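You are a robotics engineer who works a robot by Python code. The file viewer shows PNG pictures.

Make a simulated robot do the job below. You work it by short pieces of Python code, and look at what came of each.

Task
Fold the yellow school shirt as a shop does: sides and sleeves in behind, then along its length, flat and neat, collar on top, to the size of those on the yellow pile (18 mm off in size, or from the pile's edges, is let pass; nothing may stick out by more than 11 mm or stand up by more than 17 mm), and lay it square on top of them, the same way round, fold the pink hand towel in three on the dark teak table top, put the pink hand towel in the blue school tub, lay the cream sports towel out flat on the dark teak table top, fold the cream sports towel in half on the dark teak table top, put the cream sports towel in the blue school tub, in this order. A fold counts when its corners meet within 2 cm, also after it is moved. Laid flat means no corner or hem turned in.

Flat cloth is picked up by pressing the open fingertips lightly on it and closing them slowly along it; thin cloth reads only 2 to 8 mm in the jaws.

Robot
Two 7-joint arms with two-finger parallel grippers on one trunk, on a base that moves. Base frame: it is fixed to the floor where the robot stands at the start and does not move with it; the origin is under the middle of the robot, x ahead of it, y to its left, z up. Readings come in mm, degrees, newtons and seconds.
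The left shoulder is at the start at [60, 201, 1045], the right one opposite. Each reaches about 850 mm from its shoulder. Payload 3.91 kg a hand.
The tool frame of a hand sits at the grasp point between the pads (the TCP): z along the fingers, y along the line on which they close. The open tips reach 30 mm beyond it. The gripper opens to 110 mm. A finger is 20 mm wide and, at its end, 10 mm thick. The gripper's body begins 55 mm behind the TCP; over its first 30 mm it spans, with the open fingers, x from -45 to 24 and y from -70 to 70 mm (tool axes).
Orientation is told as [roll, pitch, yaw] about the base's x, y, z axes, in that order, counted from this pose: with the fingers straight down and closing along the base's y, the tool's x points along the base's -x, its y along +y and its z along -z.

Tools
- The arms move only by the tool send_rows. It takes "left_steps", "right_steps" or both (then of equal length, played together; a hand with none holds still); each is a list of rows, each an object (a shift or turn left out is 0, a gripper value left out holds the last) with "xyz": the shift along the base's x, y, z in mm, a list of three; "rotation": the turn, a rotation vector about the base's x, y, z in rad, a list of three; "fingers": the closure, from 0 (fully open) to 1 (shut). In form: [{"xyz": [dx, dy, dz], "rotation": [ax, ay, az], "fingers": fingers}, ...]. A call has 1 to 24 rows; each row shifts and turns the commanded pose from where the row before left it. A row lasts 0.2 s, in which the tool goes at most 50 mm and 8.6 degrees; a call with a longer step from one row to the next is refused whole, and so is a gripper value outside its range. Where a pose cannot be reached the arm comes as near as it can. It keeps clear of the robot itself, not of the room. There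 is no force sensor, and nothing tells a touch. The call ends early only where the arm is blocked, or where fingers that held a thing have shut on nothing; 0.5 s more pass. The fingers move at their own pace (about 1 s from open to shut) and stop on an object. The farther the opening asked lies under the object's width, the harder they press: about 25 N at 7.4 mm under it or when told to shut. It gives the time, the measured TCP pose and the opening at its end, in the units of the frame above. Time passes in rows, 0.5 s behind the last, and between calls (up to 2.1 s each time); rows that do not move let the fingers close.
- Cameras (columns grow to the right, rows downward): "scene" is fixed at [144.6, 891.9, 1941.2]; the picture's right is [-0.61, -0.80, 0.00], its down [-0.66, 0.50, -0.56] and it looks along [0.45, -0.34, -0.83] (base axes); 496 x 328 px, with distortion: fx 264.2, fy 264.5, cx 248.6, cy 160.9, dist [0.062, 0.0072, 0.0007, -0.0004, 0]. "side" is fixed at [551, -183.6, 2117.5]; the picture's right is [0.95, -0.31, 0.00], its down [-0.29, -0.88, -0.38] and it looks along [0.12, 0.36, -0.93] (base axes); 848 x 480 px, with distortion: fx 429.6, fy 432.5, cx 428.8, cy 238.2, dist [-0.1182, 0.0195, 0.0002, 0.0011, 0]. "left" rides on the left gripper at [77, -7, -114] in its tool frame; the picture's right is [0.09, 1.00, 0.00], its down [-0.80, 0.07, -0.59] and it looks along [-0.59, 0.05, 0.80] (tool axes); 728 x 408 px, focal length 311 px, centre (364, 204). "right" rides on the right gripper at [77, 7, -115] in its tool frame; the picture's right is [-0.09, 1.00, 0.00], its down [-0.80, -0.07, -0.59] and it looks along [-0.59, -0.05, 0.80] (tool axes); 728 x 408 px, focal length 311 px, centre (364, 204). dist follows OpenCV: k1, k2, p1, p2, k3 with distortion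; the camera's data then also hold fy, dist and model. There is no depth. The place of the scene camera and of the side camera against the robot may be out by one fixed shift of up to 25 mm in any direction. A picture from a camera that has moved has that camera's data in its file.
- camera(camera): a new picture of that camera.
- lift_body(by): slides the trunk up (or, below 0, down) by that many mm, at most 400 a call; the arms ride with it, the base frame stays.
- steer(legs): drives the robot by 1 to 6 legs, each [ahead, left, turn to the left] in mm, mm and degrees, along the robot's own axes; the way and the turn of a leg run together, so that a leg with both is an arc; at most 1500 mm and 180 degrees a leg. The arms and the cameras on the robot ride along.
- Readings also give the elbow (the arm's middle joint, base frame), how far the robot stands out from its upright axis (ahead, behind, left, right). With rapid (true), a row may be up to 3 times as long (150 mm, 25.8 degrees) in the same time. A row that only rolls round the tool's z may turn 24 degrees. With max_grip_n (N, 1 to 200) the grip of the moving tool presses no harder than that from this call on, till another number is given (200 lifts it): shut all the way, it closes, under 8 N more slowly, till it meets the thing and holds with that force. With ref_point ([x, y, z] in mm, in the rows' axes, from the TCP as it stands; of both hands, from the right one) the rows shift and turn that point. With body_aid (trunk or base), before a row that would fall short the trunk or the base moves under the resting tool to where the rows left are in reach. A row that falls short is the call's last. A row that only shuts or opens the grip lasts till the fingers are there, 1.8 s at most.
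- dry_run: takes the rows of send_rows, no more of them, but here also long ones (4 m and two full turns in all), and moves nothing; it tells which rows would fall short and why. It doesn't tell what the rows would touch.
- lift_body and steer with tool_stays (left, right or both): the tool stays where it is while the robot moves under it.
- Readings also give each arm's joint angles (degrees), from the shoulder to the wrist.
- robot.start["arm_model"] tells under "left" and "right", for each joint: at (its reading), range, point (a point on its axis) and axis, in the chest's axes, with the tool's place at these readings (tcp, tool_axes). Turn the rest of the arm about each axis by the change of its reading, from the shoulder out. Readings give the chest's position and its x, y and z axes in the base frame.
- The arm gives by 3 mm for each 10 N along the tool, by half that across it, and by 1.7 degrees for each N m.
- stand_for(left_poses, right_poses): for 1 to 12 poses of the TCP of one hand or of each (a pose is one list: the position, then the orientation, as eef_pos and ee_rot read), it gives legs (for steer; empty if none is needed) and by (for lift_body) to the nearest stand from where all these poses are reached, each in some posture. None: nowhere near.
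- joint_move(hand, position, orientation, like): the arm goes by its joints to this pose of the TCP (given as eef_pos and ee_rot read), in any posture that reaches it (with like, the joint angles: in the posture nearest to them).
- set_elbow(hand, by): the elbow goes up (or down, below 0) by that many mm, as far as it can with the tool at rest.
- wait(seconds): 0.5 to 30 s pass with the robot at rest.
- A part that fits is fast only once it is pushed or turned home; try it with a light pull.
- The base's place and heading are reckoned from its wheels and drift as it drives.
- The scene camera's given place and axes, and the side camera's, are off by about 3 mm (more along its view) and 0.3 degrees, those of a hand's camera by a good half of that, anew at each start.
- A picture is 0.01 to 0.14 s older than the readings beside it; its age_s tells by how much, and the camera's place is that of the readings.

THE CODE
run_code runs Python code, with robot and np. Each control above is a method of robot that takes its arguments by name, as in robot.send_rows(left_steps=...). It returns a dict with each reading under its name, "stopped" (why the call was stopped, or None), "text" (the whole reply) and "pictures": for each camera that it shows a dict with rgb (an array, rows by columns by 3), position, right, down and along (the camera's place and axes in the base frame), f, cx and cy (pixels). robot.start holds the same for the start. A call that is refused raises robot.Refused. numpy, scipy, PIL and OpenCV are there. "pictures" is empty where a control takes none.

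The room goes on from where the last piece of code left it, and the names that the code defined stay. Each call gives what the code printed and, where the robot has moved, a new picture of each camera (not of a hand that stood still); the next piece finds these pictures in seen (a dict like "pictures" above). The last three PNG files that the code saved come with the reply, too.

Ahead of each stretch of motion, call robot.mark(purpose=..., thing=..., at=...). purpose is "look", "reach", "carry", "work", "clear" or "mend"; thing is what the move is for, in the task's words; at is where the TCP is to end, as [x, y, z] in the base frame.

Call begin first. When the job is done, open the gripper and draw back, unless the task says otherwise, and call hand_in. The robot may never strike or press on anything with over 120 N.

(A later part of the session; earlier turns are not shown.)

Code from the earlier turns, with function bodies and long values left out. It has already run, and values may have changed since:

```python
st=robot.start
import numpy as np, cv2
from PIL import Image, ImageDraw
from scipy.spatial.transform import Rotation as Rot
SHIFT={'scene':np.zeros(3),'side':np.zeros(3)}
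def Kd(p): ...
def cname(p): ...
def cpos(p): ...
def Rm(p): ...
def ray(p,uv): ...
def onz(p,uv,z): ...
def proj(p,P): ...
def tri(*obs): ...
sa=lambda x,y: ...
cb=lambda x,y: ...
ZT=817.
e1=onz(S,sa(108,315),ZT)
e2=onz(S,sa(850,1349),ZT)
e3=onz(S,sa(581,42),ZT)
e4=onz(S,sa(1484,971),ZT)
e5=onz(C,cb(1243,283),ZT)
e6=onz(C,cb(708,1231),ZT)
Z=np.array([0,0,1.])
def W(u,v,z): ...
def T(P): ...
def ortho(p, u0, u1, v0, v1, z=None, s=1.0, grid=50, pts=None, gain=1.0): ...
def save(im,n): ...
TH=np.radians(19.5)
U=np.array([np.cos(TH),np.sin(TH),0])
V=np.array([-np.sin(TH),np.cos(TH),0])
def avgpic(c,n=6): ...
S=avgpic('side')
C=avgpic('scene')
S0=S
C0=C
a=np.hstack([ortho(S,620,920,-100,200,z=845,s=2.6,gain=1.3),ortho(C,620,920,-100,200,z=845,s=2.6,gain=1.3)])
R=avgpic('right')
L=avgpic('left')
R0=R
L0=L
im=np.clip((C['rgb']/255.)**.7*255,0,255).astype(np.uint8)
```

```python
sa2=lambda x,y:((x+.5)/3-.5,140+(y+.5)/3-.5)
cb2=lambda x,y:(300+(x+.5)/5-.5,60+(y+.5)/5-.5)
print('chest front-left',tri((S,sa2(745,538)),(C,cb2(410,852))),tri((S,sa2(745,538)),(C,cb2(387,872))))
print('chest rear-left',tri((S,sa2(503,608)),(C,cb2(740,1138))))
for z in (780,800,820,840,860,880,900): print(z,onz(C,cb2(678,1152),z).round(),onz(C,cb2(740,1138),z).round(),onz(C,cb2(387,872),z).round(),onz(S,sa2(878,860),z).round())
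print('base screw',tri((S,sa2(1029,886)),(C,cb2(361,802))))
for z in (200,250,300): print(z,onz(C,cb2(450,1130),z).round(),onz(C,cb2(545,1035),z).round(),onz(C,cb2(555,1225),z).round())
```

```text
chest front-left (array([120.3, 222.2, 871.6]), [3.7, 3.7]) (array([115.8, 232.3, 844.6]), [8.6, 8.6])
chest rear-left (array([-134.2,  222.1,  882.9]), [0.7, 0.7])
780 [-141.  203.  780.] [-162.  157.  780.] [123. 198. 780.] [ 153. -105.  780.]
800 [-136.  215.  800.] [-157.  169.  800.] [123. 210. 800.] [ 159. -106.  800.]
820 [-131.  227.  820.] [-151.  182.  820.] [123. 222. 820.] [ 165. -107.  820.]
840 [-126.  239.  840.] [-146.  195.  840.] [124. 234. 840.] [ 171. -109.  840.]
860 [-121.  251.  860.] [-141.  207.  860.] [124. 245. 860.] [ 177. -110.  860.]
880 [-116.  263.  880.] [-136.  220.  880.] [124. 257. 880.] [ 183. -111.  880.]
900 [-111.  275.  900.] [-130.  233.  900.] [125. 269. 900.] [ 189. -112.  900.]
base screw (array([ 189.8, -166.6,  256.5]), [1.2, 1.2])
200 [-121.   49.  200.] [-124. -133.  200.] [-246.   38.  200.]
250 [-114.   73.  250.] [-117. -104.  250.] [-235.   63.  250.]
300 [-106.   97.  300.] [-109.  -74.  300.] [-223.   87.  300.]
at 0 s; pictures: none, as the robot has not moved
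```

```python
import time
R0m=np.diag([-1.,1,-1])
state={}
def upd(r):
    for k,v in r.items():
        if k not in('pictures','text'): state[k]=v
    if r.get('stopped'): print('STOPPED:',r['stopped'])
    return r
upd(st)
def rpy2R(e): return Rot.from_euler('xyz',e,degrees=True).as_matrix()@R0m
def R2rpy(Rr): return Rot.from_matrix(Rr@R0m.T).as_euler('xyz',degrees=True)
RT=Rot.from_euler('z',TH).as_matrix()
def ori(yaw=0,tilt=0,tdir=0):
    """table frame: fingers down, yawed by yaw (0: closing along v, camera on the robot's side); then the fingertips lean by tilt toward direction tdir (0=+u, 90=+v)"""
    ax=np.array([np.sin(np.radians(tdir)),-np.cos(np.radians(tdir)),0])
    return RT@Rot.from_rotvec(ax*np.radians(tilt)).as_matrix()@Rot.from_euler('z',yaw,degrees=True).as_matrix()@R0m
def pose(h): return np.array(state[h+'_eef_pos'],float),rpy2R(state[h+'_ee_rot'])
def show():
    for h in('left','right'):
        p,Rr=pose(h); Rt=RT.T@Rr
        print(h,'uvz',T(p).round(1),'fing',Rt[:,2].round(2),'close',Rt[:,1].round(2),'w',state[h+'_grip_width'],'q',np.round(state[h+'_joint angles']),'elb',T(state[h+'_elbow']).round())
    b=state['robot x, y, heading']; print('base',T([b[0],b[1],0])[:2].round(),b[2],'chest z',state['chest position'][2],'t',state['time'])
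robot.mark(purpose='reach',thing='yellow school shirt',at=list(W(630,120,1190)))
upd(robot.lift_body(by=90))
tg=W(250,110,0)-np.array([.5,.7,0]); th=np.radians(19.3)
d=Rot.from_euler('z',-(th/2+np.radians(.2))).apply(tg)/np.sinc(th/2/np.pi)
r=upd(robot.steer(legs=[[float(d[0]),float(d[1]),19.3]]))
print(r['text']); show()
```

```text
time: 3.9
left_eef_pos: [342.9, 608.8, 1253.6]
left_ee_rot: [-0.1, 0.2, 18.8]
left_grip_width: 110.0
left_joint angles: [43.0, -19.0, 23.2, 100.6, -11.3, 89.9, -21.1]
left_elbow: [103.0, 407.0, 1461.0]
right_eef_pos: [551.7, 322.4, 1189.9]
right_ee_rot: [-0.2, 0.1, 18.9]
right_grip_width: 110.0
right_joint angles: [-45.9, 26.1, -4.2, 89.2, -13.3, 78.9, 46.0]
right_elbow: [421.0, 44.0, 1457.0]
trunk travel left (down, up): [-579.0, 11.0]
robot x, y, heading: [201.5, 185.8, 19.0]
stands out: [430.0, 290.0, 420.0, 300.0]
chest position: [200.9, 187.4, 1134.5]
chest axes: [[0.9464, 0.3231, -0.0013], [-0.3231, 0.9464, -0.0009], [0.001, 0.0013, 1.0]]
left uvz [ 526.5  459.4 1253.6] fing [-0. -0. -1.] close [ 0.01  1.   -0.  ] w 110.0 q [ 43. -19.  23. 101. -11.  90. -21.] elb [ 233.  349. 1461.]
right uvz [ 627.7  119.7 1189.9] fing [-0. -0. -1.] close [ 0.01  1.   -0.  ] w 110.0 q [-46.  26.  -4.  89. -13.  79.  46.] elb [ 412.  -99. 1457.]
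base [252. 108.] 19.0 chest z 1134.5 t 3.9
at 4 s; pictures: scene, right, left, side
```

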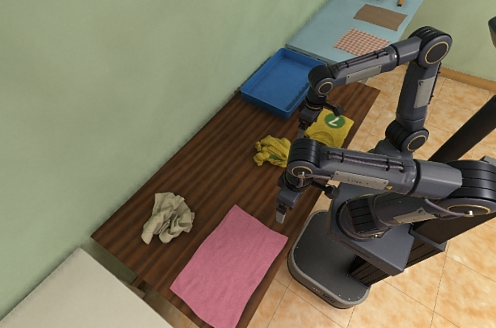

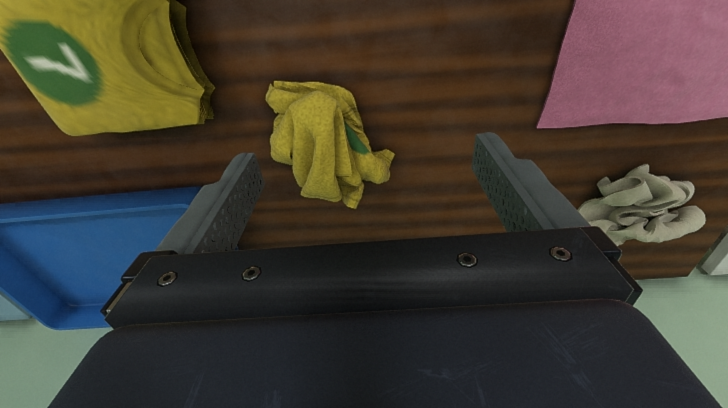

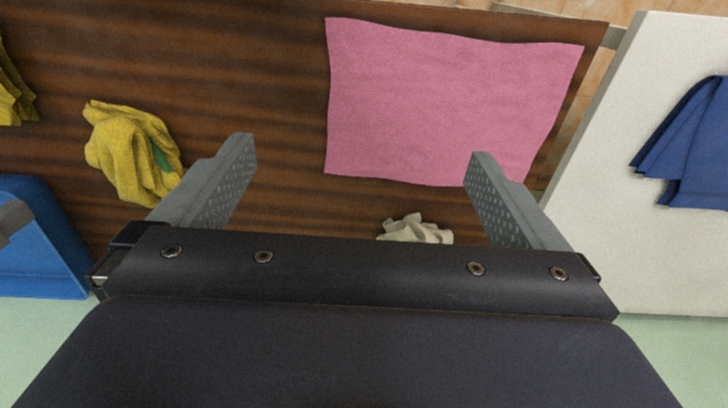

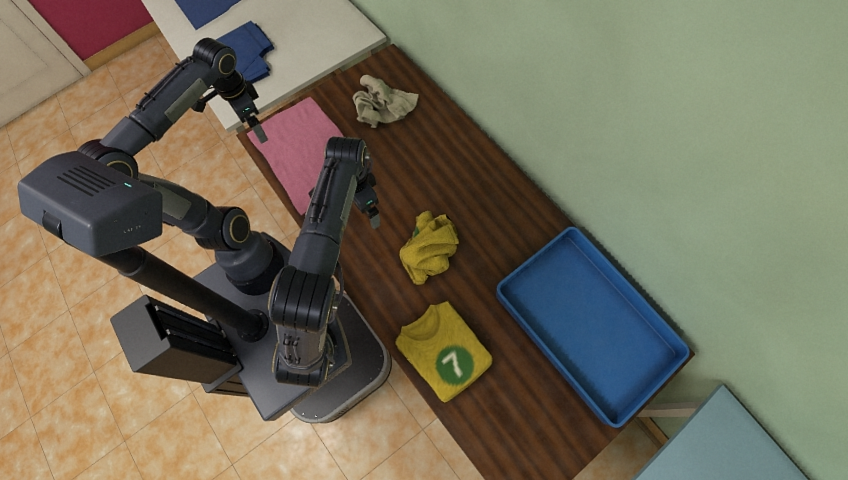

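```python
R=avgpic('right');L=avgpic('left');S=avgpic('side');C=avgpic('scene');R1=R;L1=L
def crop(p,x0,y0,x1,y1,s,g=1.0,flip=False):
    im=p['rgb'][y0:y1,x0:x1]
    im=np.array(Image.fromarray(im).resize((int((x1-x0)*s),int((y1-y0)*s)),Image.LANCZOS))
    im=np.clip((im/255.)**g*255,0,255).astype(np.uint8)
    step=10 if s>=5 else (20 if s>=2.5 else 50)
    for x in range((x0//step+1)*step,x1,step):
        X=int((x-x0+.5)*s); cv2.line(im,(X,0),(X,6),(0,255,255),1); cv2.putText(im,str(x),(X-12,18),0,.4,(0,255,255),1,cv2.LINE_AA)
    for y in range((y0//step+1)*step,y1,step):
        Y=int((y-y0+.5)*s); cv2.line(im,(0,Y),(6,Y),(0,255,255),1); cv2.putText(im,str(y),(8,Y+4),0,.4,(0,255,255),1,cv2.LINE_AA)
    return im
save(np.hstack([crop(R,255,70,405,220,5.5,.8),crop(L,70,80,200,230,5.5,.8)]),'a.png')
save(np.vstack([ortho(R,450,1250,-500,950,s=1,grid=100)[:,:],ortho(L,450,850,-500,950,s=1,grid=100)]),'b.png')
```

```text
at 4 s; pictures: a.png, b.png
```

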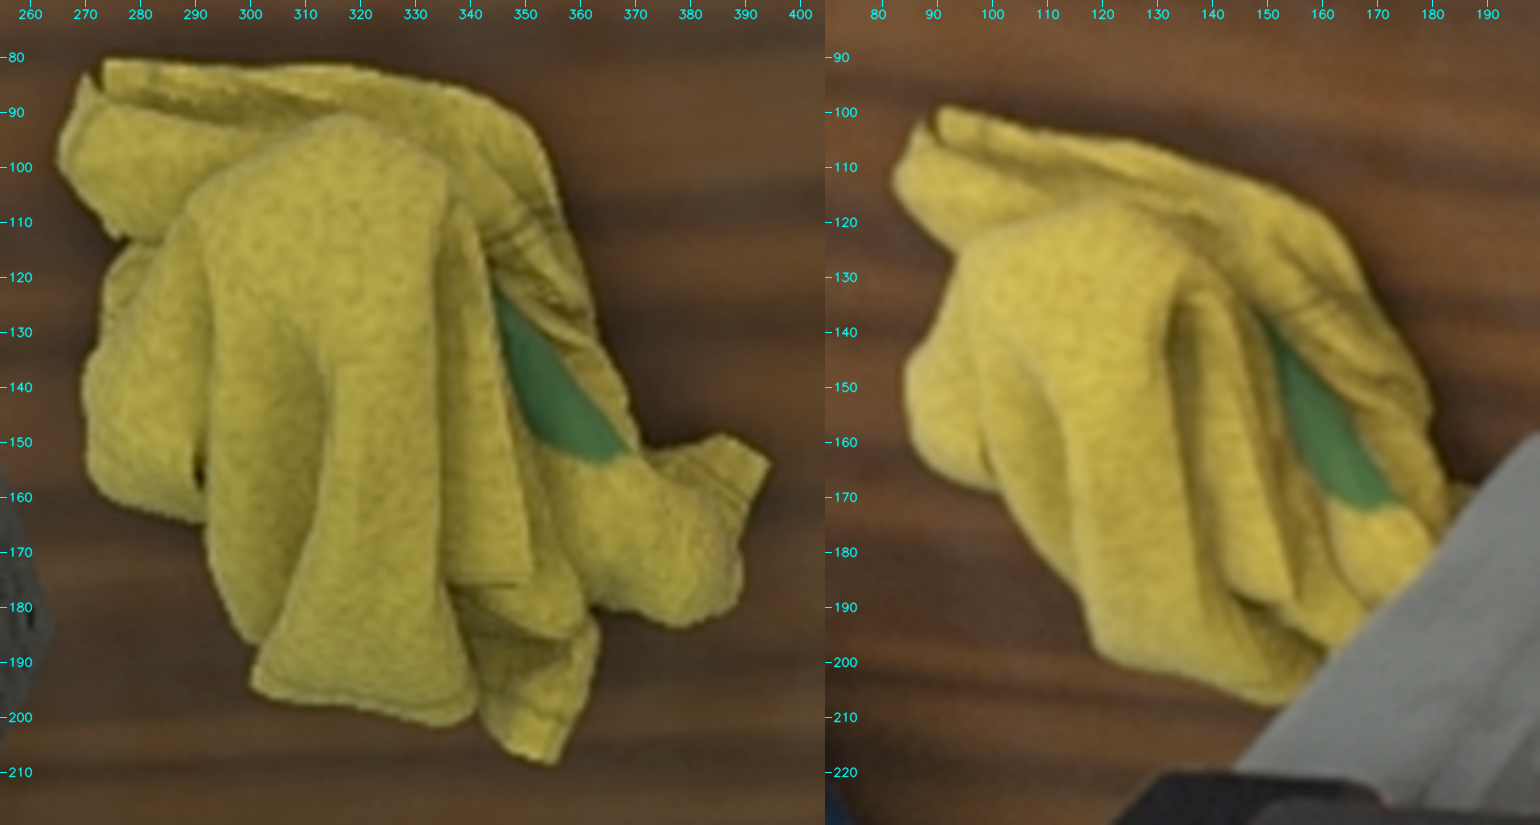

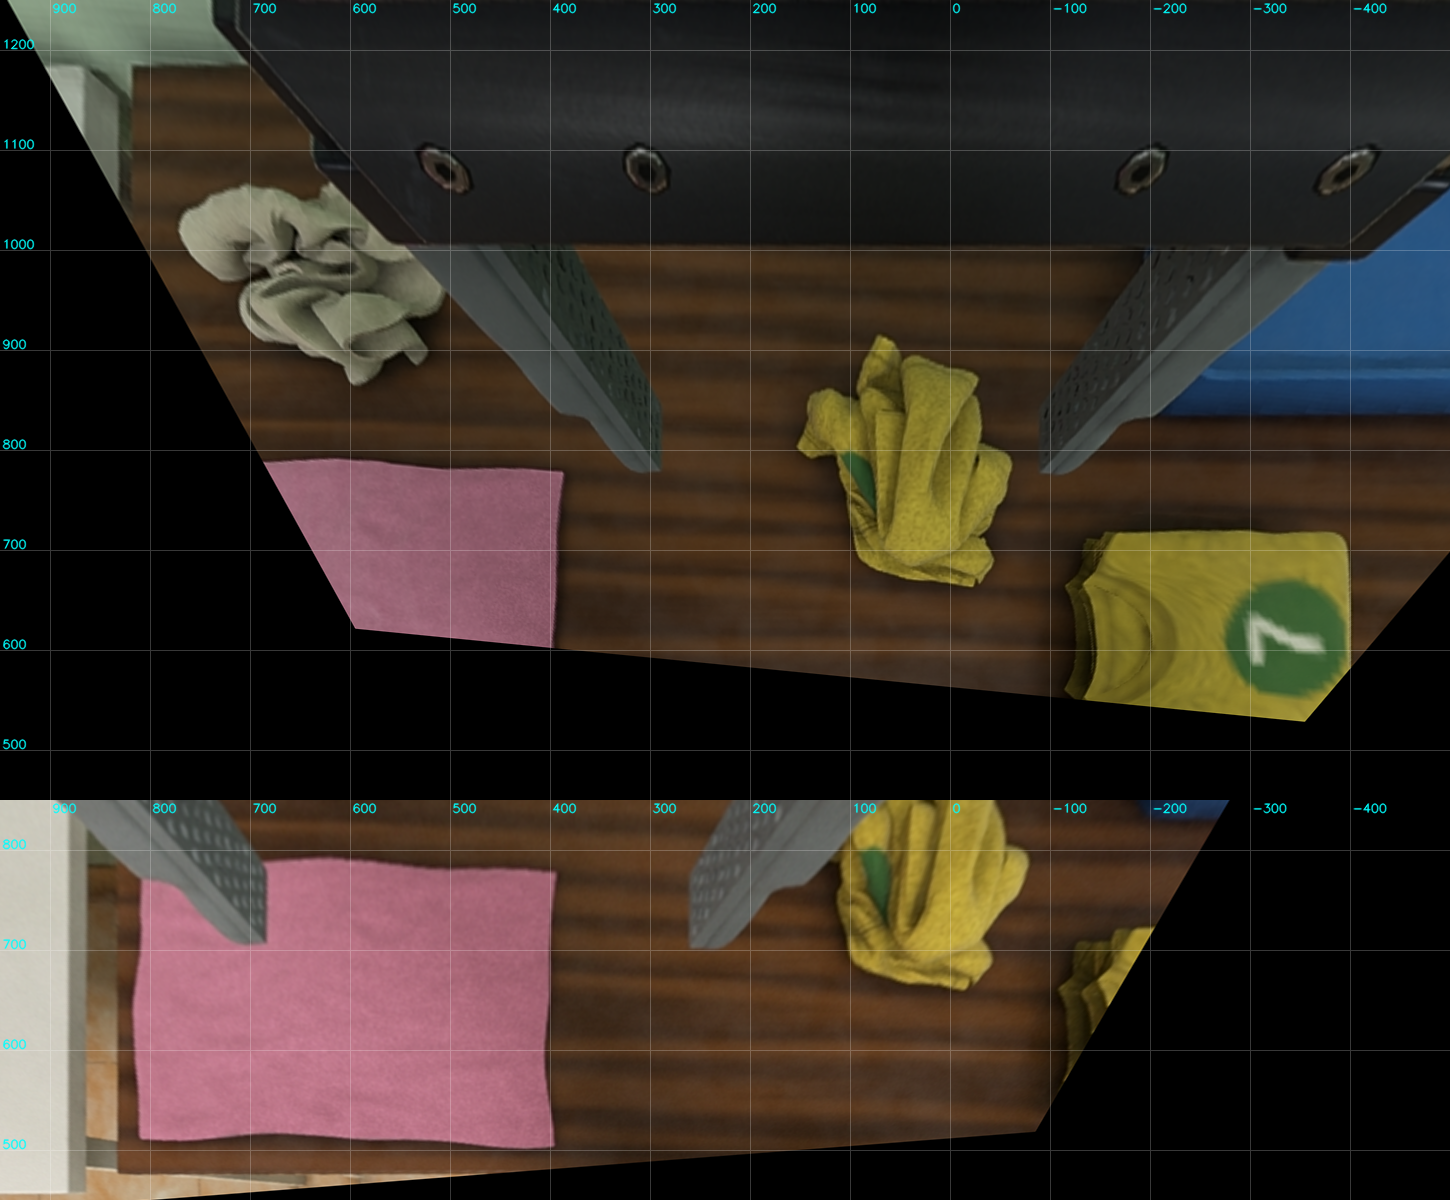

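```python
def patch(p,uv,r=14,s=12):
    x,y=int(round(uv[0])),int(round(uv[1]))
    return crop(p,max(x-r,0),max(y-r,0),max(x-r,0)+2*r,max(y-r,0)+2*r,s,.8)
def mask_of(p,kind):
    im=p['rgb'].astype(float);r,g,b=im[...,0],im[...,1],im[...,2]
    if kind=='pink': return (b>g*1.04)&(r>g*1.25)&(r>90)
    if kind=='yel': return (g>0.72*r)&(b<0.55*g)&(g>60)|((g>r*1.15)&(g>b*1.3))
    if kind=='cream': return (g>0.85*r)&(b>0.6*g)&(g>80)
# edges of pink towel in each camera, projected on z planes
def contour(p,kind,seed):
    m=mask_of(p,kind).astype(np.uint8)
    im=cv2.resize(p['rgb'],None,fx=4,fy=4,interpolation=cv2.INTER_CUBIC)
    m=mask_of({'rgb':im},kind).astype(np.uint8)
    m=cv2.morphologyEx(m,cv2.MORPH_OPEN,np.ones((3,3)))
    cs,_=cv2.findContours(m,cv2.RETR_EXTERNAL,cv2.CHAIN_APPROX_NONE)
    s=proj(p,seed)*4
    c=max(cs,key=lambda c:(cv2.pointPolygonTest(c,(float(s[0]),float(s[1])),False)>0,cv2.contourArea(c)))
    return (c[:,0]+.5)/4-.5
print('pinkb',tri((R1,(537.3,127.8)),(L1,(324.3,172.3))))
print('sleeve',[T(tri((R1,a),(L1,b))[0]).round() for a,b in [((273.5,80.5),(90.5,99)),((269.5,83),(87.5,101)),((350.5,175),(154.5,188.5)),((300.5,194),(119,198)),((349,154),(160,171))]])
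save(np.vstack([np.hstack([patch(R1,(537,128)),patch(L1,(324,172)),patch(L1,(324,18)),patch(L1,(608,22))]),np.hstack([patch(L0,(482,108)),patch(S0,sa(305,555)),patch(S0,sa(508,425)),patch(R1,(690,275))])]),'a.png')
```

```text
pinkb (array([607.2, 634.2, 806.1]), [0.2, 0.2])
sleeve [array([667., -27., 802.]), array([670., -34., 802.]), array([806.,  79., 872.]), array([850., -17., 851.]), array([786.,  77., 839.])]
at 4 s; pictures: a.png
```

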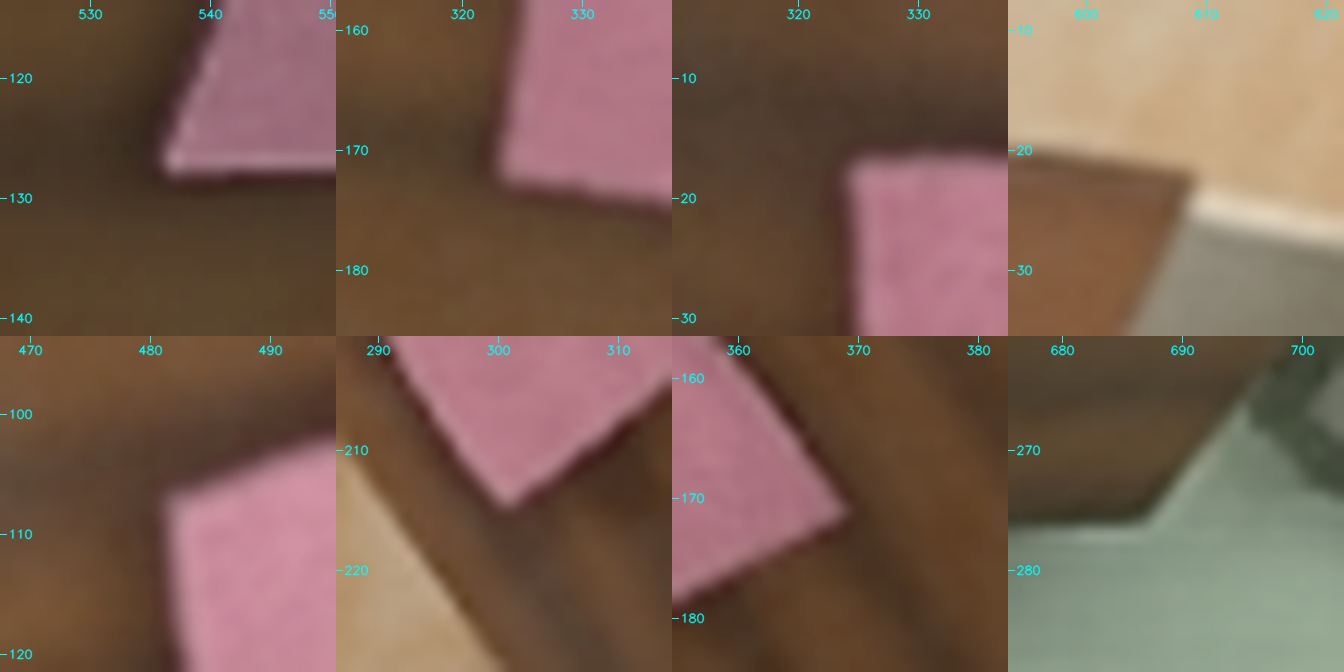

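```python
from scipy.optimize import least_squares
obs={
'pa':[(L0,(481,106.5)),(L1,(324,16.5)),(S0,(300.8,215.2)),(C0,cb(874,872))],
'pb':[(R1,(535.8,128.2)),(L1,(322.8,172.7)),(S0,(369.5,171.2)),(C0,cb(661,736))],
'pd':[(L1,(584.5,45.5)),(S0,sa(140,316))],
'tfl':[(R1,(687,276)),(S0,sa(581,42)),(C0,cb(82,864))],
'tnl':[(L1,(609.3,22)),(S0,sa(108,315))],
}
names=list(obs)
def res(x):
    sh=x[:3];zt=x[3];dS=x[4:7];dC=x[7:10];od=x[10:12];out=[]
    for i,n in enumerate(names):
        P=np.array([x[12+2*i],x[13+2*i],zt+(3 if n[0]=='p' else 0)])
        for p,uv in obs[n]:
            c=cname(p)
            if c=='side': Q=P-sh-dS
            elif c=='scene': Q=P-sh-dC
            elif p is L0 or p is R0: Q=P-np.r_[od,0]
            else: Q=P
            out+=list((proj(p,Q)-uv)/.8)
    return np.r_[out,dS/5,dC/5,od/4]
SHIFT['side']=np.zeros(3);SHIFT['scene']=np.zeros(3)
x0=np.r_[0,0,0,810,np.zeros(8),np.concatenate([onz(*obs[n][0],810)[:2] for n in names])]
f=least_squares(res,x0);x=f.x
print(x[:12].round(1));print(res(x).round(1));print(np.sqrt(np.diag(np.linalg.inv(f.jac.T@f.jac)))[:4])
for i,n in enumerate(names): print(n,T([x[12+2*i],x[13+2*i],0]).round())
SHIFT['side']=x[:3]+x[4:7];SHIFT['scene']=x[:3]+x[7:10];ZT=x[3]
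a=[ortho(p,450,950,-420,520,z=ZT+3,s=.8,grid=100) for p in (S0,C0,R1,L1)]
save(np.vstack([np.hstack(a[:2]),np.hstack(a[2:])]),'a.png')
```

```text
[  8.5   8.7 -16.2 802.9   1.4   2.6   2.8  -1.4  -2.6  -2.8   3.6   1.9]
[ 0.1  0.3  0.5 -0.3  0.4  0.8  0.1 -0.4 -0.2  0.1  0.3 -0.5  0.1  0.1
 -0.5 -0.2 -0.4 -0.5 -0.  -1.6 -0.1  1.1 -0.6 -0.   0.7  0.8  0.   0.
  0.1  0.1  0.3  0.5  0.6 -0.3 -0.5 -0.6  0.9  0.5]
[3.86472436 4.15952589 5.87973532 2.28232207]
pa [504. 395.   0.]
pb [785. 393.   0.]
pd [512. 817.   0.]
tfl [1206.  840.    0.]
tnl [478. 842.   0.]
at 4 s; pictures: a.png
```

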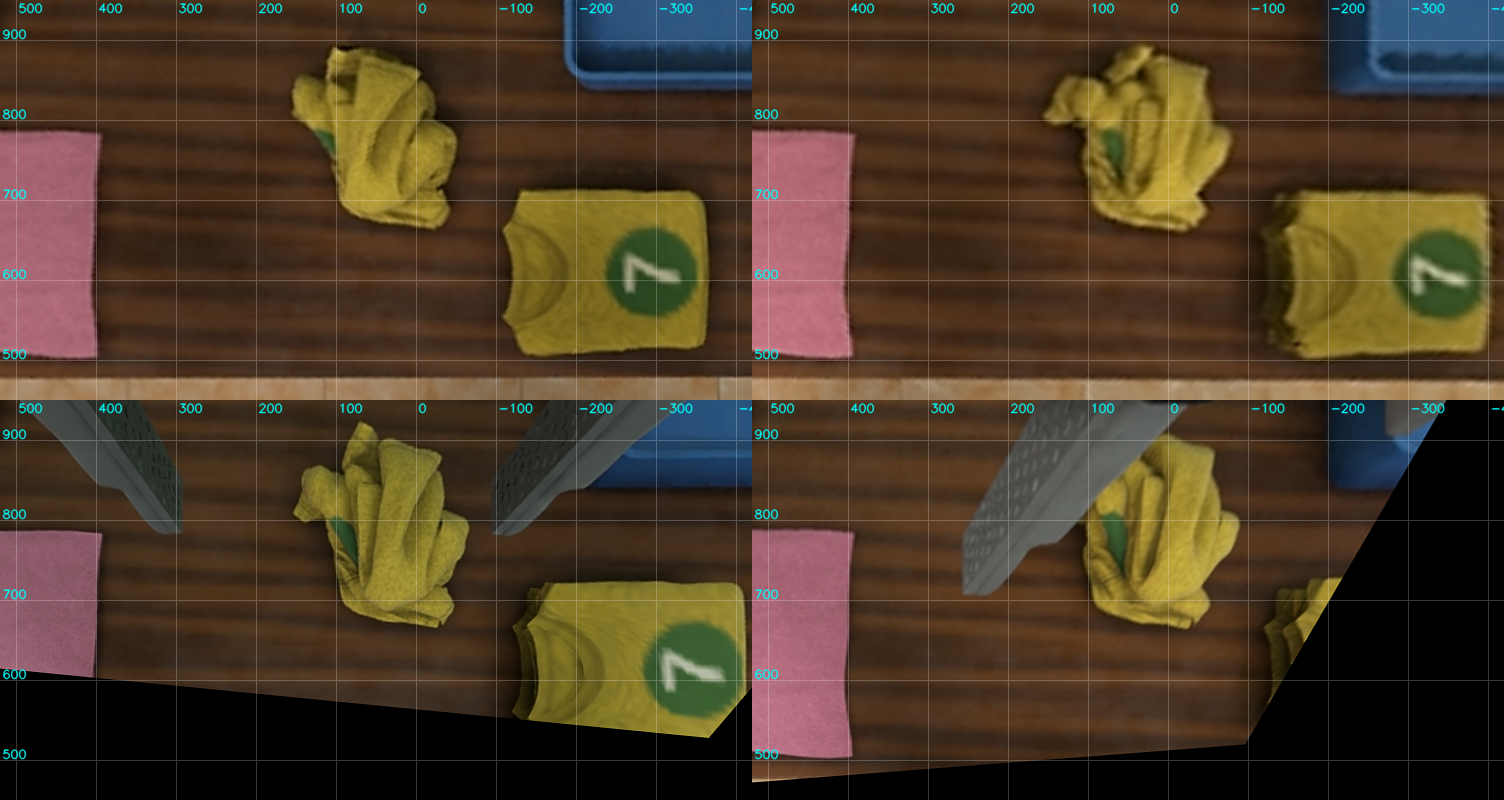

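```python
from scipy.spatial.transform import Slerp
from scipy.interpolate import PchipInterpolator
ZT=802.
cmd={h:list(pose(h)) for h in('left','right')}
fing={'left':0.,'right':0.}
def sync(h=None):
    for k in([h] if h else ['left','right']): cmd[k]=list(pose(k))
def fo(w): return float(np.clip(1-w/110.,0,1))
def plan(left=None,right=None,speed=45.,rs=7.5,ease=True,smooth=True,nmin=1):
    """waypoints: (uvz or None, R or None, opening mm or None). Same count for both hands."""
    hs={h:w for h,w in(('left',left),('right',right)) if w}
    K={}
    for h,w in hs.items():
        P=[cmd[h][0]];Q=[cmd[h][1]];F=[fing[h]]
        for x in w:
            x=list(x)+[None]*(3-len(x))
            P.append(P[-1] if x[0] is None else W(*x[0]));Q.append(Q[-1] if x[1] is None else x[1]);F.append(F[-1] if x[2] is None else fo(x[2]))
        K[h]=(np.array(P),Rot.from_matrix(np.array(Q)),np.array(F))
    m=len(next(iter(K.values()))[0])
    d=np.zeros(m-1)
    for h,(P,Q,F) in K.items():
        d=np.maximum(d,np.linalg.norm(np.diff(P,axis=0),axis=1)/speed)
        d=np.maximum(d,np.degrees((Q[1:]*Q[:-1].inv()).magnitude())/rs)
    d=np.maximum(d,.3); s=np.r_[0,np.cumsum(d)]
    n=max(int(np.ceil(s[-1]+(1 if ease else 0))),nmin)
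    while True:
        w=np.ones(n)
        if ease and n>2: w[0]=.55;w[-1]=.45
        t=np.minimum(np.r_[0,np.cumsum(w)]/w.sum()*s[-1],s[-1]); out={};ok=True
        for h,(P,Q,F) in K.items():
            if smooth and m>2: p=PchipInterpolator(s,T(P))(t); p=p[:,:1]*U+p[:,1:2]*V+p[:,2:]*Z
            else: p=np.c_[[np.interp(t,s,P[:,i]) for i in range(3)]].T
            q=Slerp(s,Q)(t); f=np.interp(t,s,F)
            dp=np.diff(p,axis=0);dq=(q[1:]*q[:-1].inv()).as_rotvec()
            if speed<=50 and (np.linalg.norm(dp,axis=1).max()>49.5 or np.degrees(np.linalg.norm(dq,axis=1).max())>8.5): ok=False
            out[h]=[{'xyz':[round(float(a),2) for a in dp[i]],'rotation':[round(float(a),5) for a in dq[i]],'fingers':round(float(f[i+1]),4)} for i in range(n)]
        if ok: return out
        n+=1
def apply_rows(h,rows):
    for r in rows:
        cmd[h][0]=cmd[h][0]+np.array(r.get('xyz',[0,0,0]));cmd[h][1]=Rot.from_rotvec(r.get('rotation',[0,0,0])).as_matrix()@cmd[h][1]
        if 'fingers' in r: fing[h]=r['fingers']
def err():
    o={}
    for h in('left','right'):
        p,Rr=pose(h);o[h]=(T(p-cmd[h][0]).round(1).tolist(),round(float(np.degrees(Rot.from_matrix(Rr@cmd[h][1].T).magnitude())),1))
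    return o
class Short(Exception): pass
def dry(rows):
    n=len(next(iter(rows.values())))
    if n>24:
        k=int(np.ceil(n/24)); rr={}
        for h,rs_ in rows.items():
            rr[h]=[]
            for i in range(0,n,k):
                q=Rot.identity()
                for r in rs_[i:i+k]: q=Rot.from_rotvec(r.get('rotation',[0,0,0]))*q
                rr[h].append({'xyz':np.sum([r.get('xyz',[0,0,0]) for r in rs_[i:i+k]],0).tolist(),'rotation':q.as_rotvec().tolist()})
        rows=rr
    return robot.dry_run(**{h+'_steps':v for h,v in rows.items()})
def send(rows,**kw):
    n=len(next(iter(rows.values())));k=int(np.ceil(n/24));sz=int(np.ceil(n/k))
    for i in range(0,n,sz):
        r=upd(robot.send_rows(**{h+'_steps':v[i:i+sz] for h,v in rows.items()},**kw))
        for h,v in rows.items(): apply_rows(h,v[i:i+sz])
        e=err()
        if r.get('stopped') or max(np.linalg.norm(e[h][0]) for h in rows)>12:
            print(r['text']);print(e);sync();raise Short()
    return r
rows=plan(left=[((800,190,960),ori(-90),60)],right=[((685,-25,960),ori(90),70)])
r=dry(rows);print(len(rows['left']),r)
```

```text
14 {'stopped': None, 'text': 'every row is in reach', 'every row is in reach': '', 'pictures': {}}
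at 4 s; pictures: scene, side
```

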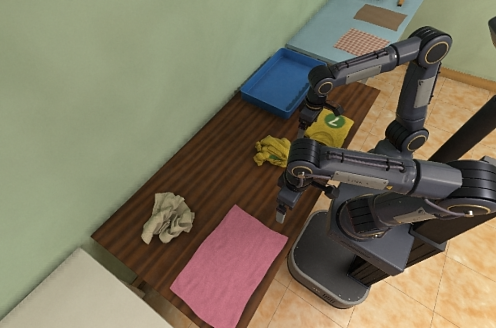

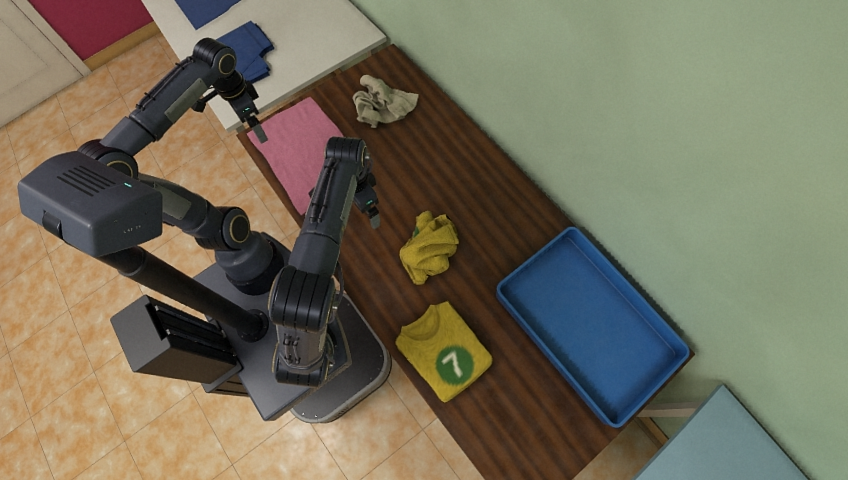

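```python
def go(left=None,right=None,check=True,kw={},**k):
    rows=plan(left,right,**k)
    if check:
        r=dry(rows)
        if 'every row is in reach' not in r['text']:
            print('DRY:',r['text']); raise Short()
    return send(rows,**kw)
def mark(purpose,thing,uvz): robot.mark(purpose=purpose,thing=thing,at=[float(a) for a in W(*uvz)])
SH='yellow school shirt'
mark('reach',SH,(685,-25,960))
go(left=[((810,170,960),ori(-90),100)],right=[((685,-25,960),ori(90),100)])
show();print(err())
R=avgpic('right',4);L=avgpic('left',4);R2=R;L2=L
save(crop(R,180,0,600,250,3.5,.8),'a.png');save(crop(L,200,0,620,250,3.5,.8),'b.png')
```

```text
left uvz [808.3 169.  961.1] fing [ 0. -0. -1.] close [1. 0. 0.] w 101.0 q [  5.  62.  37.  76. -56.  69. -42.] elb [ 609.  388. 1276.]
right uvz [684.1 -25.7 960.6] fing [-0. -0. -1.] close [-1.  0. -0.] w 101.0 q [ -9.  38.   4. 108. -34.  43. -51.] elb [ 515. -158. 1395.]
base [252. 108.] 19.0 chest z 1135.0 t 8.0
{'left': ([-1.7, -1.0, 1.0], 0.2), 'right': ([-0.8, -0.8, 0.6], 0.1)}
at 8 s; pictures: scene, right, left, side, a.png, b.png
```

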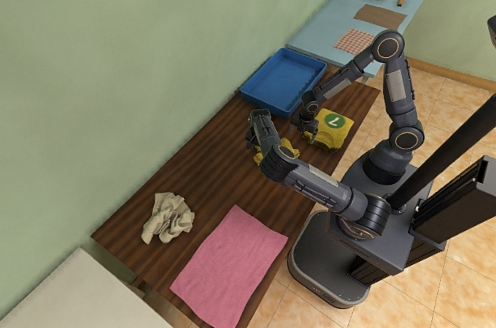

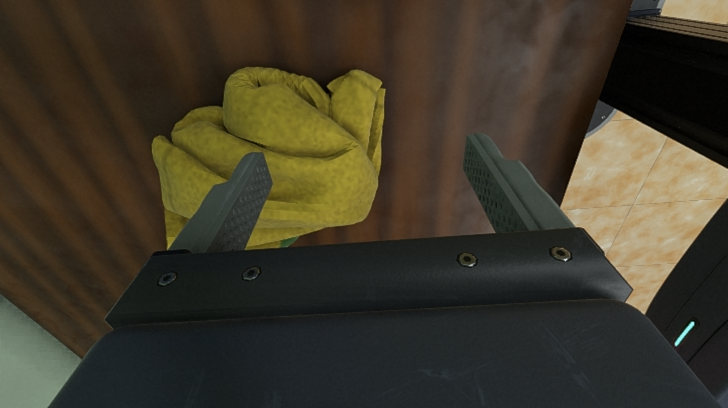

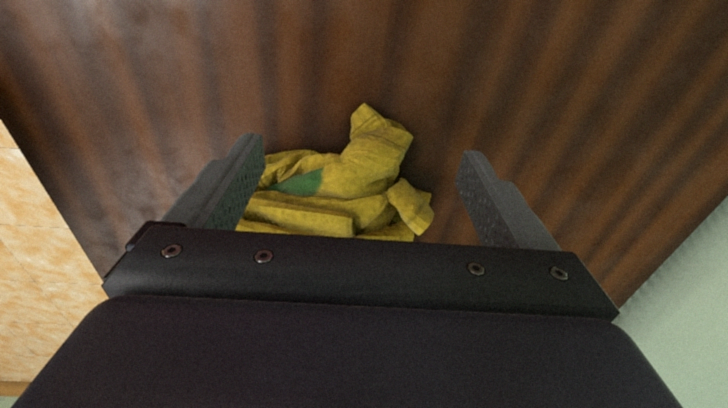

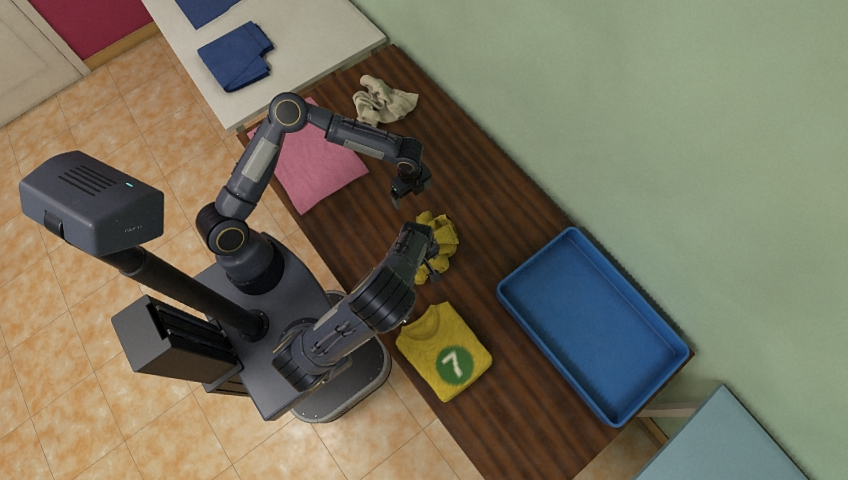

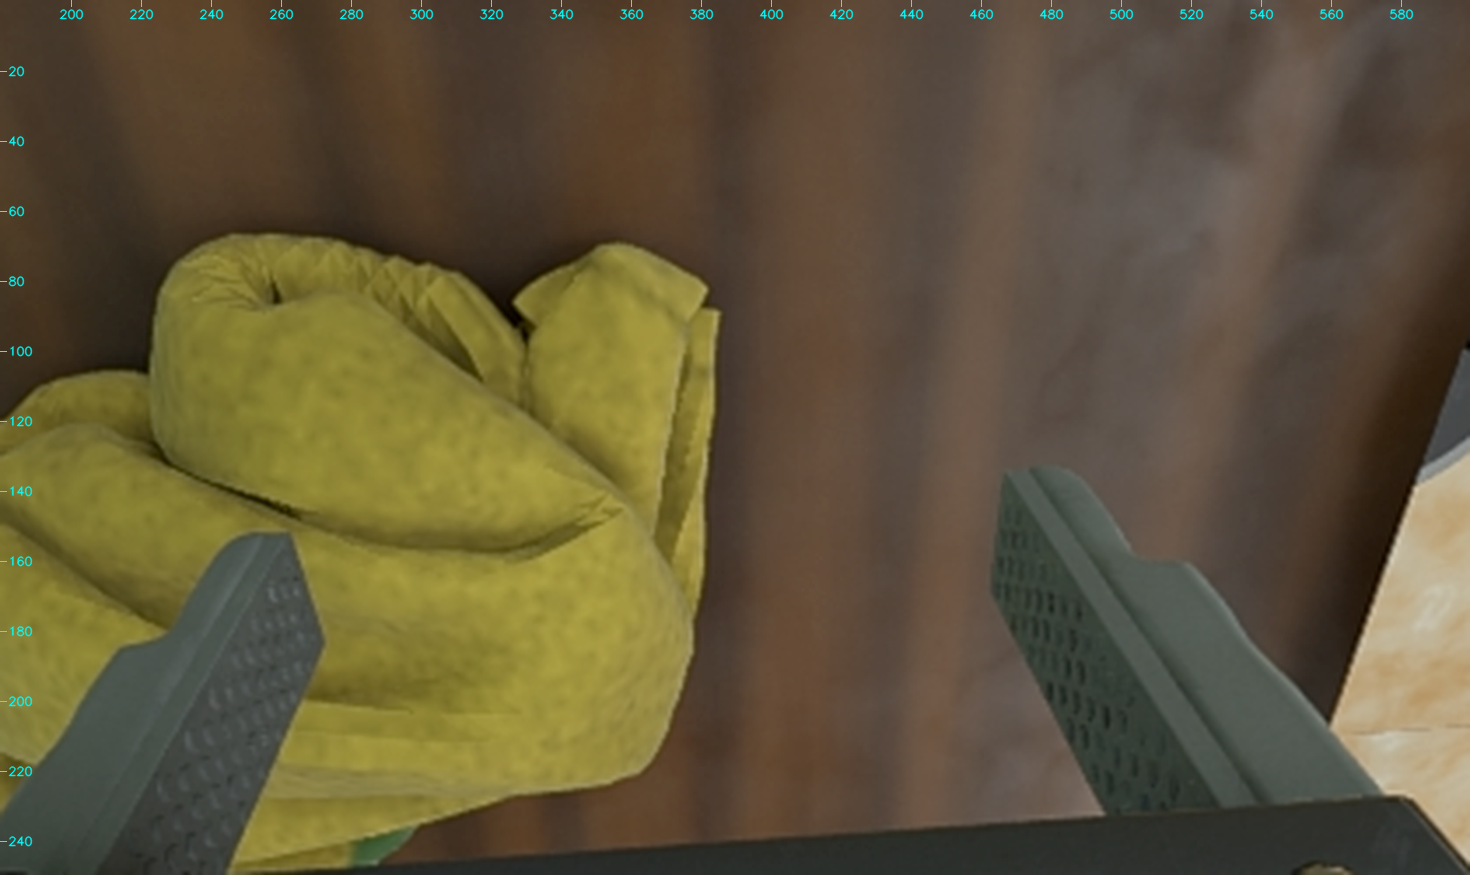

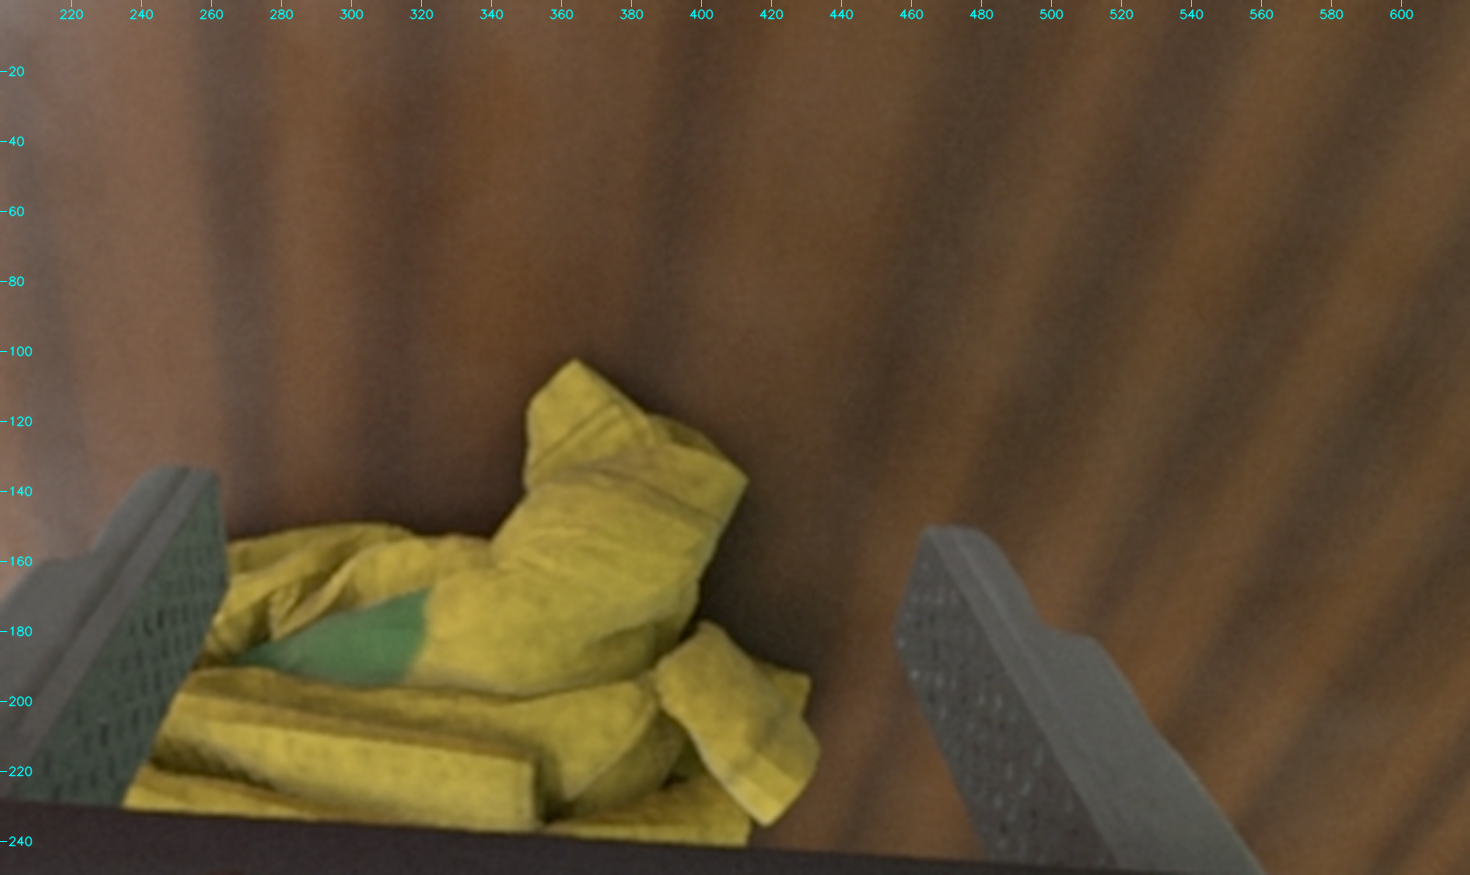

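```python
R2=avgpic('right',10);L2=avgpic('left',12)
def enh(im):
    lab=cv2.cvtColor(im,cv2.COLOR_RGB2LAB);l=lab[...,0].astype(float);b=cv2.GaussianBlur(l,(0,0),18)
    lab[...,0]=np.clip(b+2.4*(l-b),0,255).astype(np.uint8);return cv2.cvtColor(lab,cv2.COLOR_LAB2RGB)
save(np.hstack([enh(crop(L2,320,90,450,245,6,.8)),enh(crop(R1,100,0,230,155,6,.7))]),'a.png')
save(enh(crop(R2,140,50,400,250,5.5,.8)),'b.png')
for n,o in dict(tip=[(L2,(364,102)),(R1,(394.5,153.5))],tip2=[(L2,(351,116)),(R1,(385.5,148.5))],g=[(L2,(322,168)),(R1,(369,151.5))],s1=[(R2,(385,88.5)),(R1,(273.5,80.5)),(L1,(90.5,99))],s2=[(R2,(382,83)),(R1,(269.5,83))],s3=[(R2,(326,86)),(R1,(276,113))],far=[(L2,(418,235)),(R1,(355,208.5))]).items():
    X,e=tri(*o);print(n,T(X).round(),e)
```

```text
tip [810. 155. 804.] [0.5, 0.5]
tip2 [799. 140. 801.] [1.0, 1.0]
g [778. 112. 849.] [0.8, 0.8]
s1 [666. -25. 806.] [0.6, 1.0, 1.0]
s2 [668. -31. 812.] [0.3, 0.3]
s3 [714. -33. 814.] [0.1, 0.1]
far [860.  81. 890.] [0.9, 0.9]
at 8 s; pictures: a.png, b.png
```

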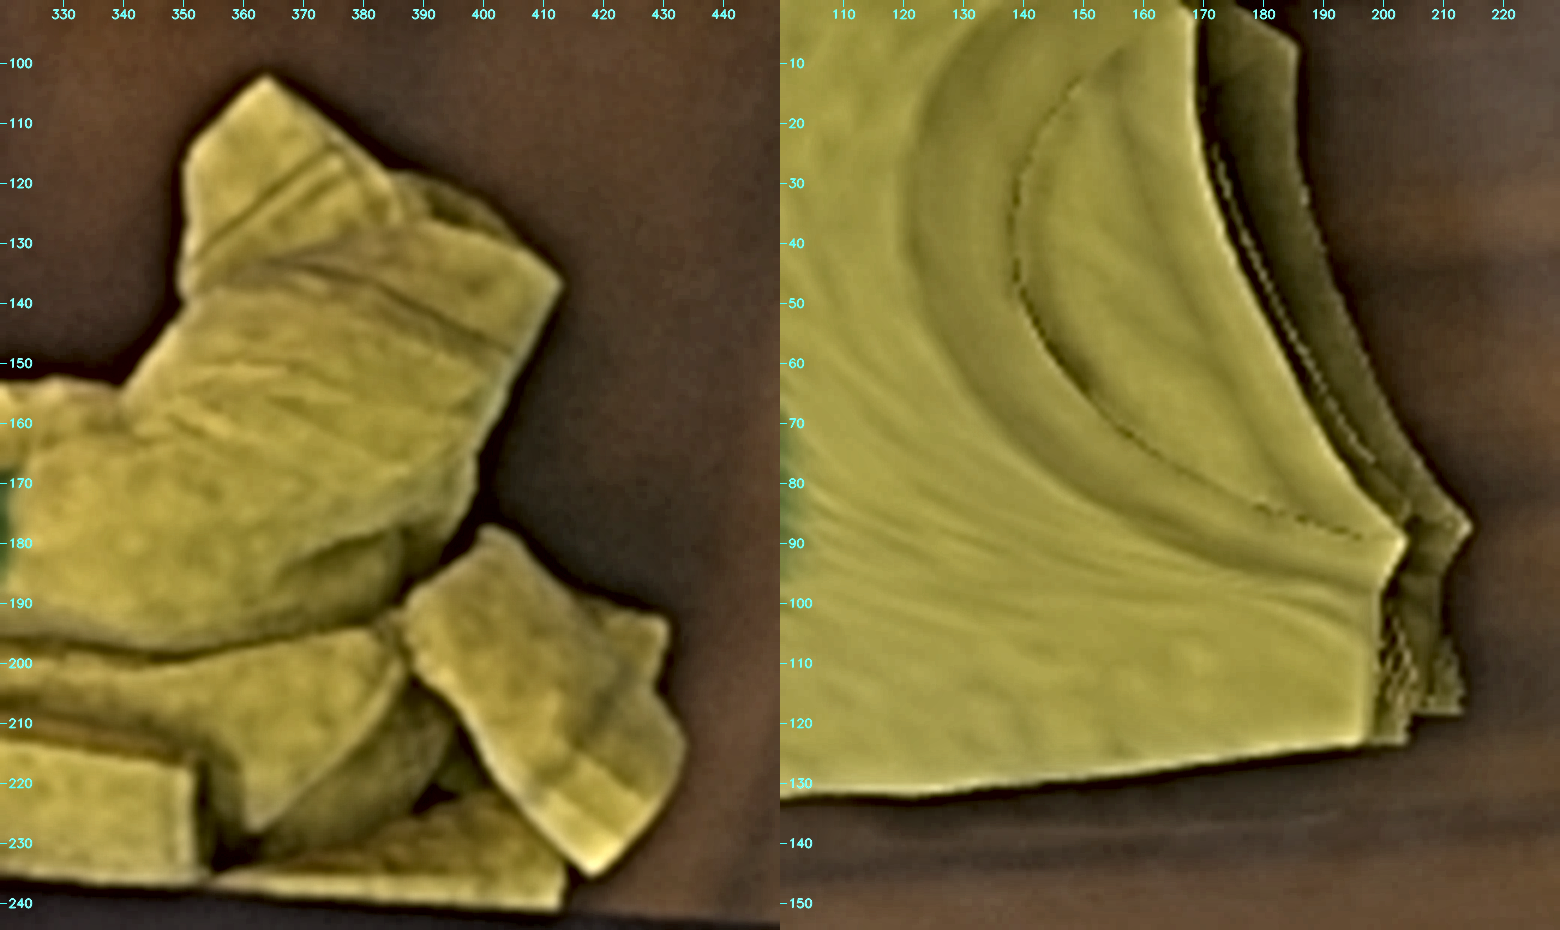

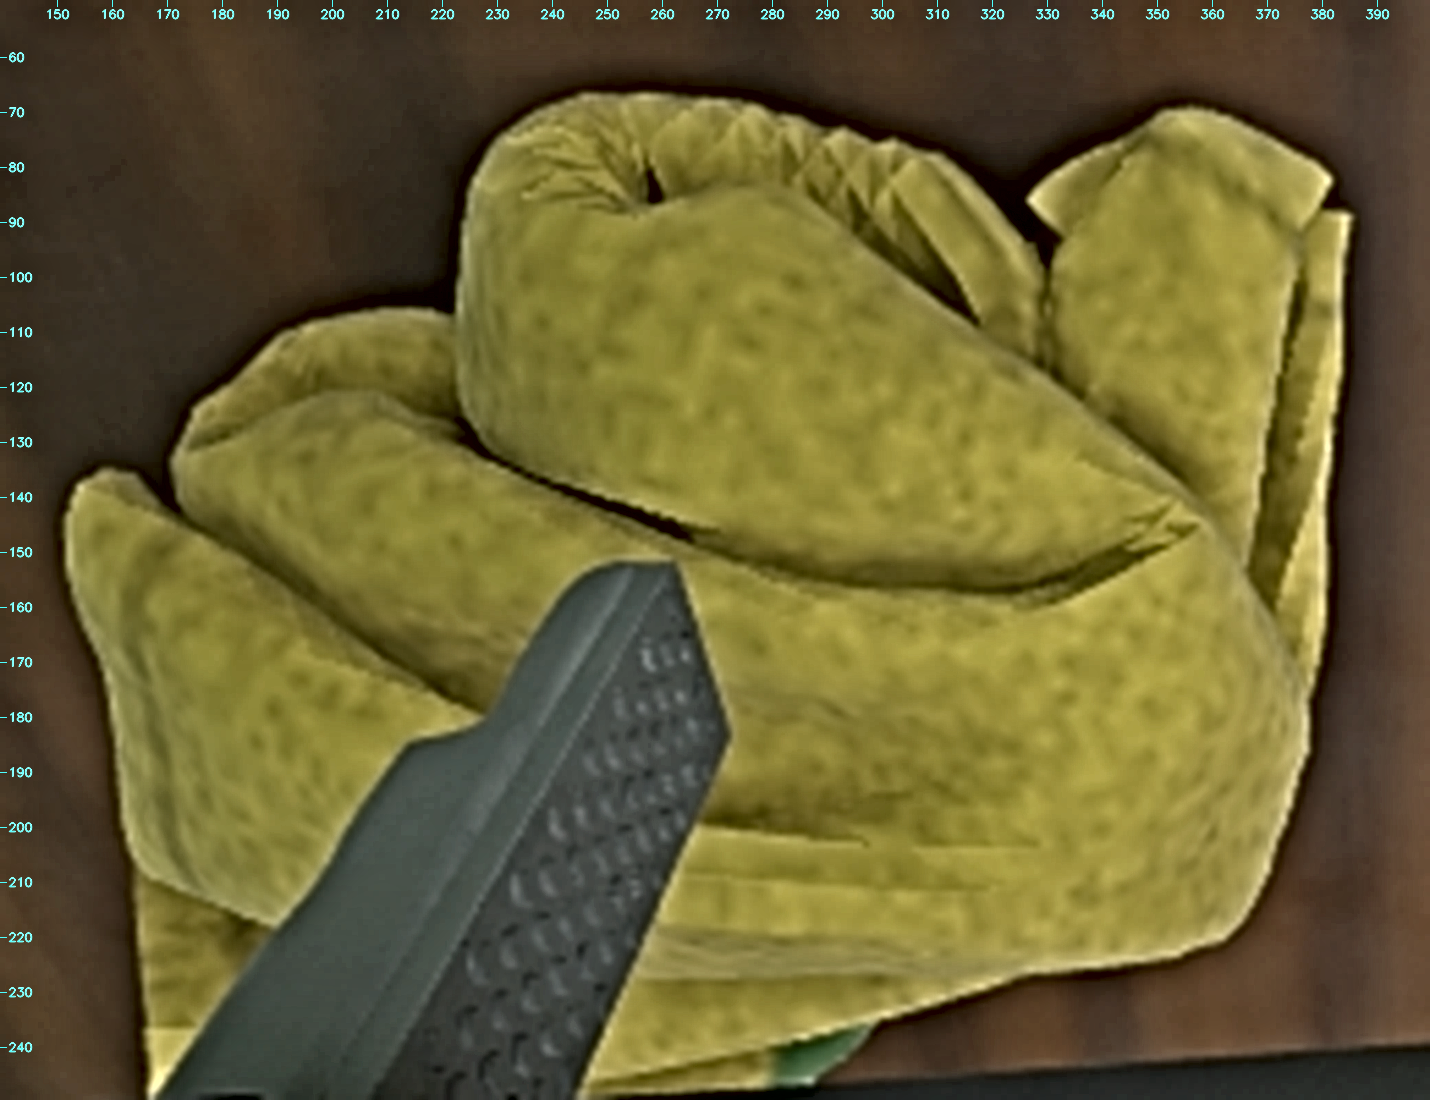

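```python
def epi(pa,uv,pb,zs):
    return [proj(pb,onz(pa,uv,z)) for z in zs]
def draw(p,box,s,sets,g=.8):
    im=enh(crop(p,*box,s,g)).copy()
    cols=[(255,0,0),(0,0,255),(0,255,255),(255,0,255),(255,255,255),(0,255,0)]
    for k,pts in enumerate(sets):
        for q in pts: cv2.circle(im,(int((q[0]-box[0]+.5)*s),int((q[1]-box[1]+.5)*s)),3,cols[k%6],-1)
    return im
zs=[810,830,850,870,890]
pts=[(400,177),(387,190),(418,235),(434,213),(431,193)]
for q in pts: print(q,[T(onz(L2,q,z))[:2].round().tolist() for z in zs])
a=draw(R1,(315,160,385,220),8,[epi(L2,q,R1,zs) for q in pts])
b=draw(S0,(405,198,461,246),10,[epi(L2,q,S0,zs) for q in pts])
c=draw(C0,(246,132,281,162),16,[epi(L2,q,C0,zs) for q in pts])
save(np.hstack([a,b,c]),'a.png')
```

```text
(400, 177) [[851.0, 86.0], [848.0, 98.0], [844.0, 110.0], [840.0, 122.0], [836.0, 134.0]]
(387, 190) [[841.0, 69.0], [838.0, 83.0], [835.0, 96.0], [832.0, 109.0], [829.0, 122.0]]
(418, 235) [[884.0, 11.0], [878.0, 28.0], [872.0, 46.0], [865.0, 64.0], [859.0, 82.0]]
(434, 213) [[895.0, 44.0], [888.0, 59.0], [881.0, 74.0], [874.0, 90.0], [867.0, 105.0]]
(431, 193) [[886.0, 70.0], [880.0, 83.0], [874.0, 96.0], [867.0, 109.0], [861.0, 123.0]]
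at 8 s; pictures: a.png
```

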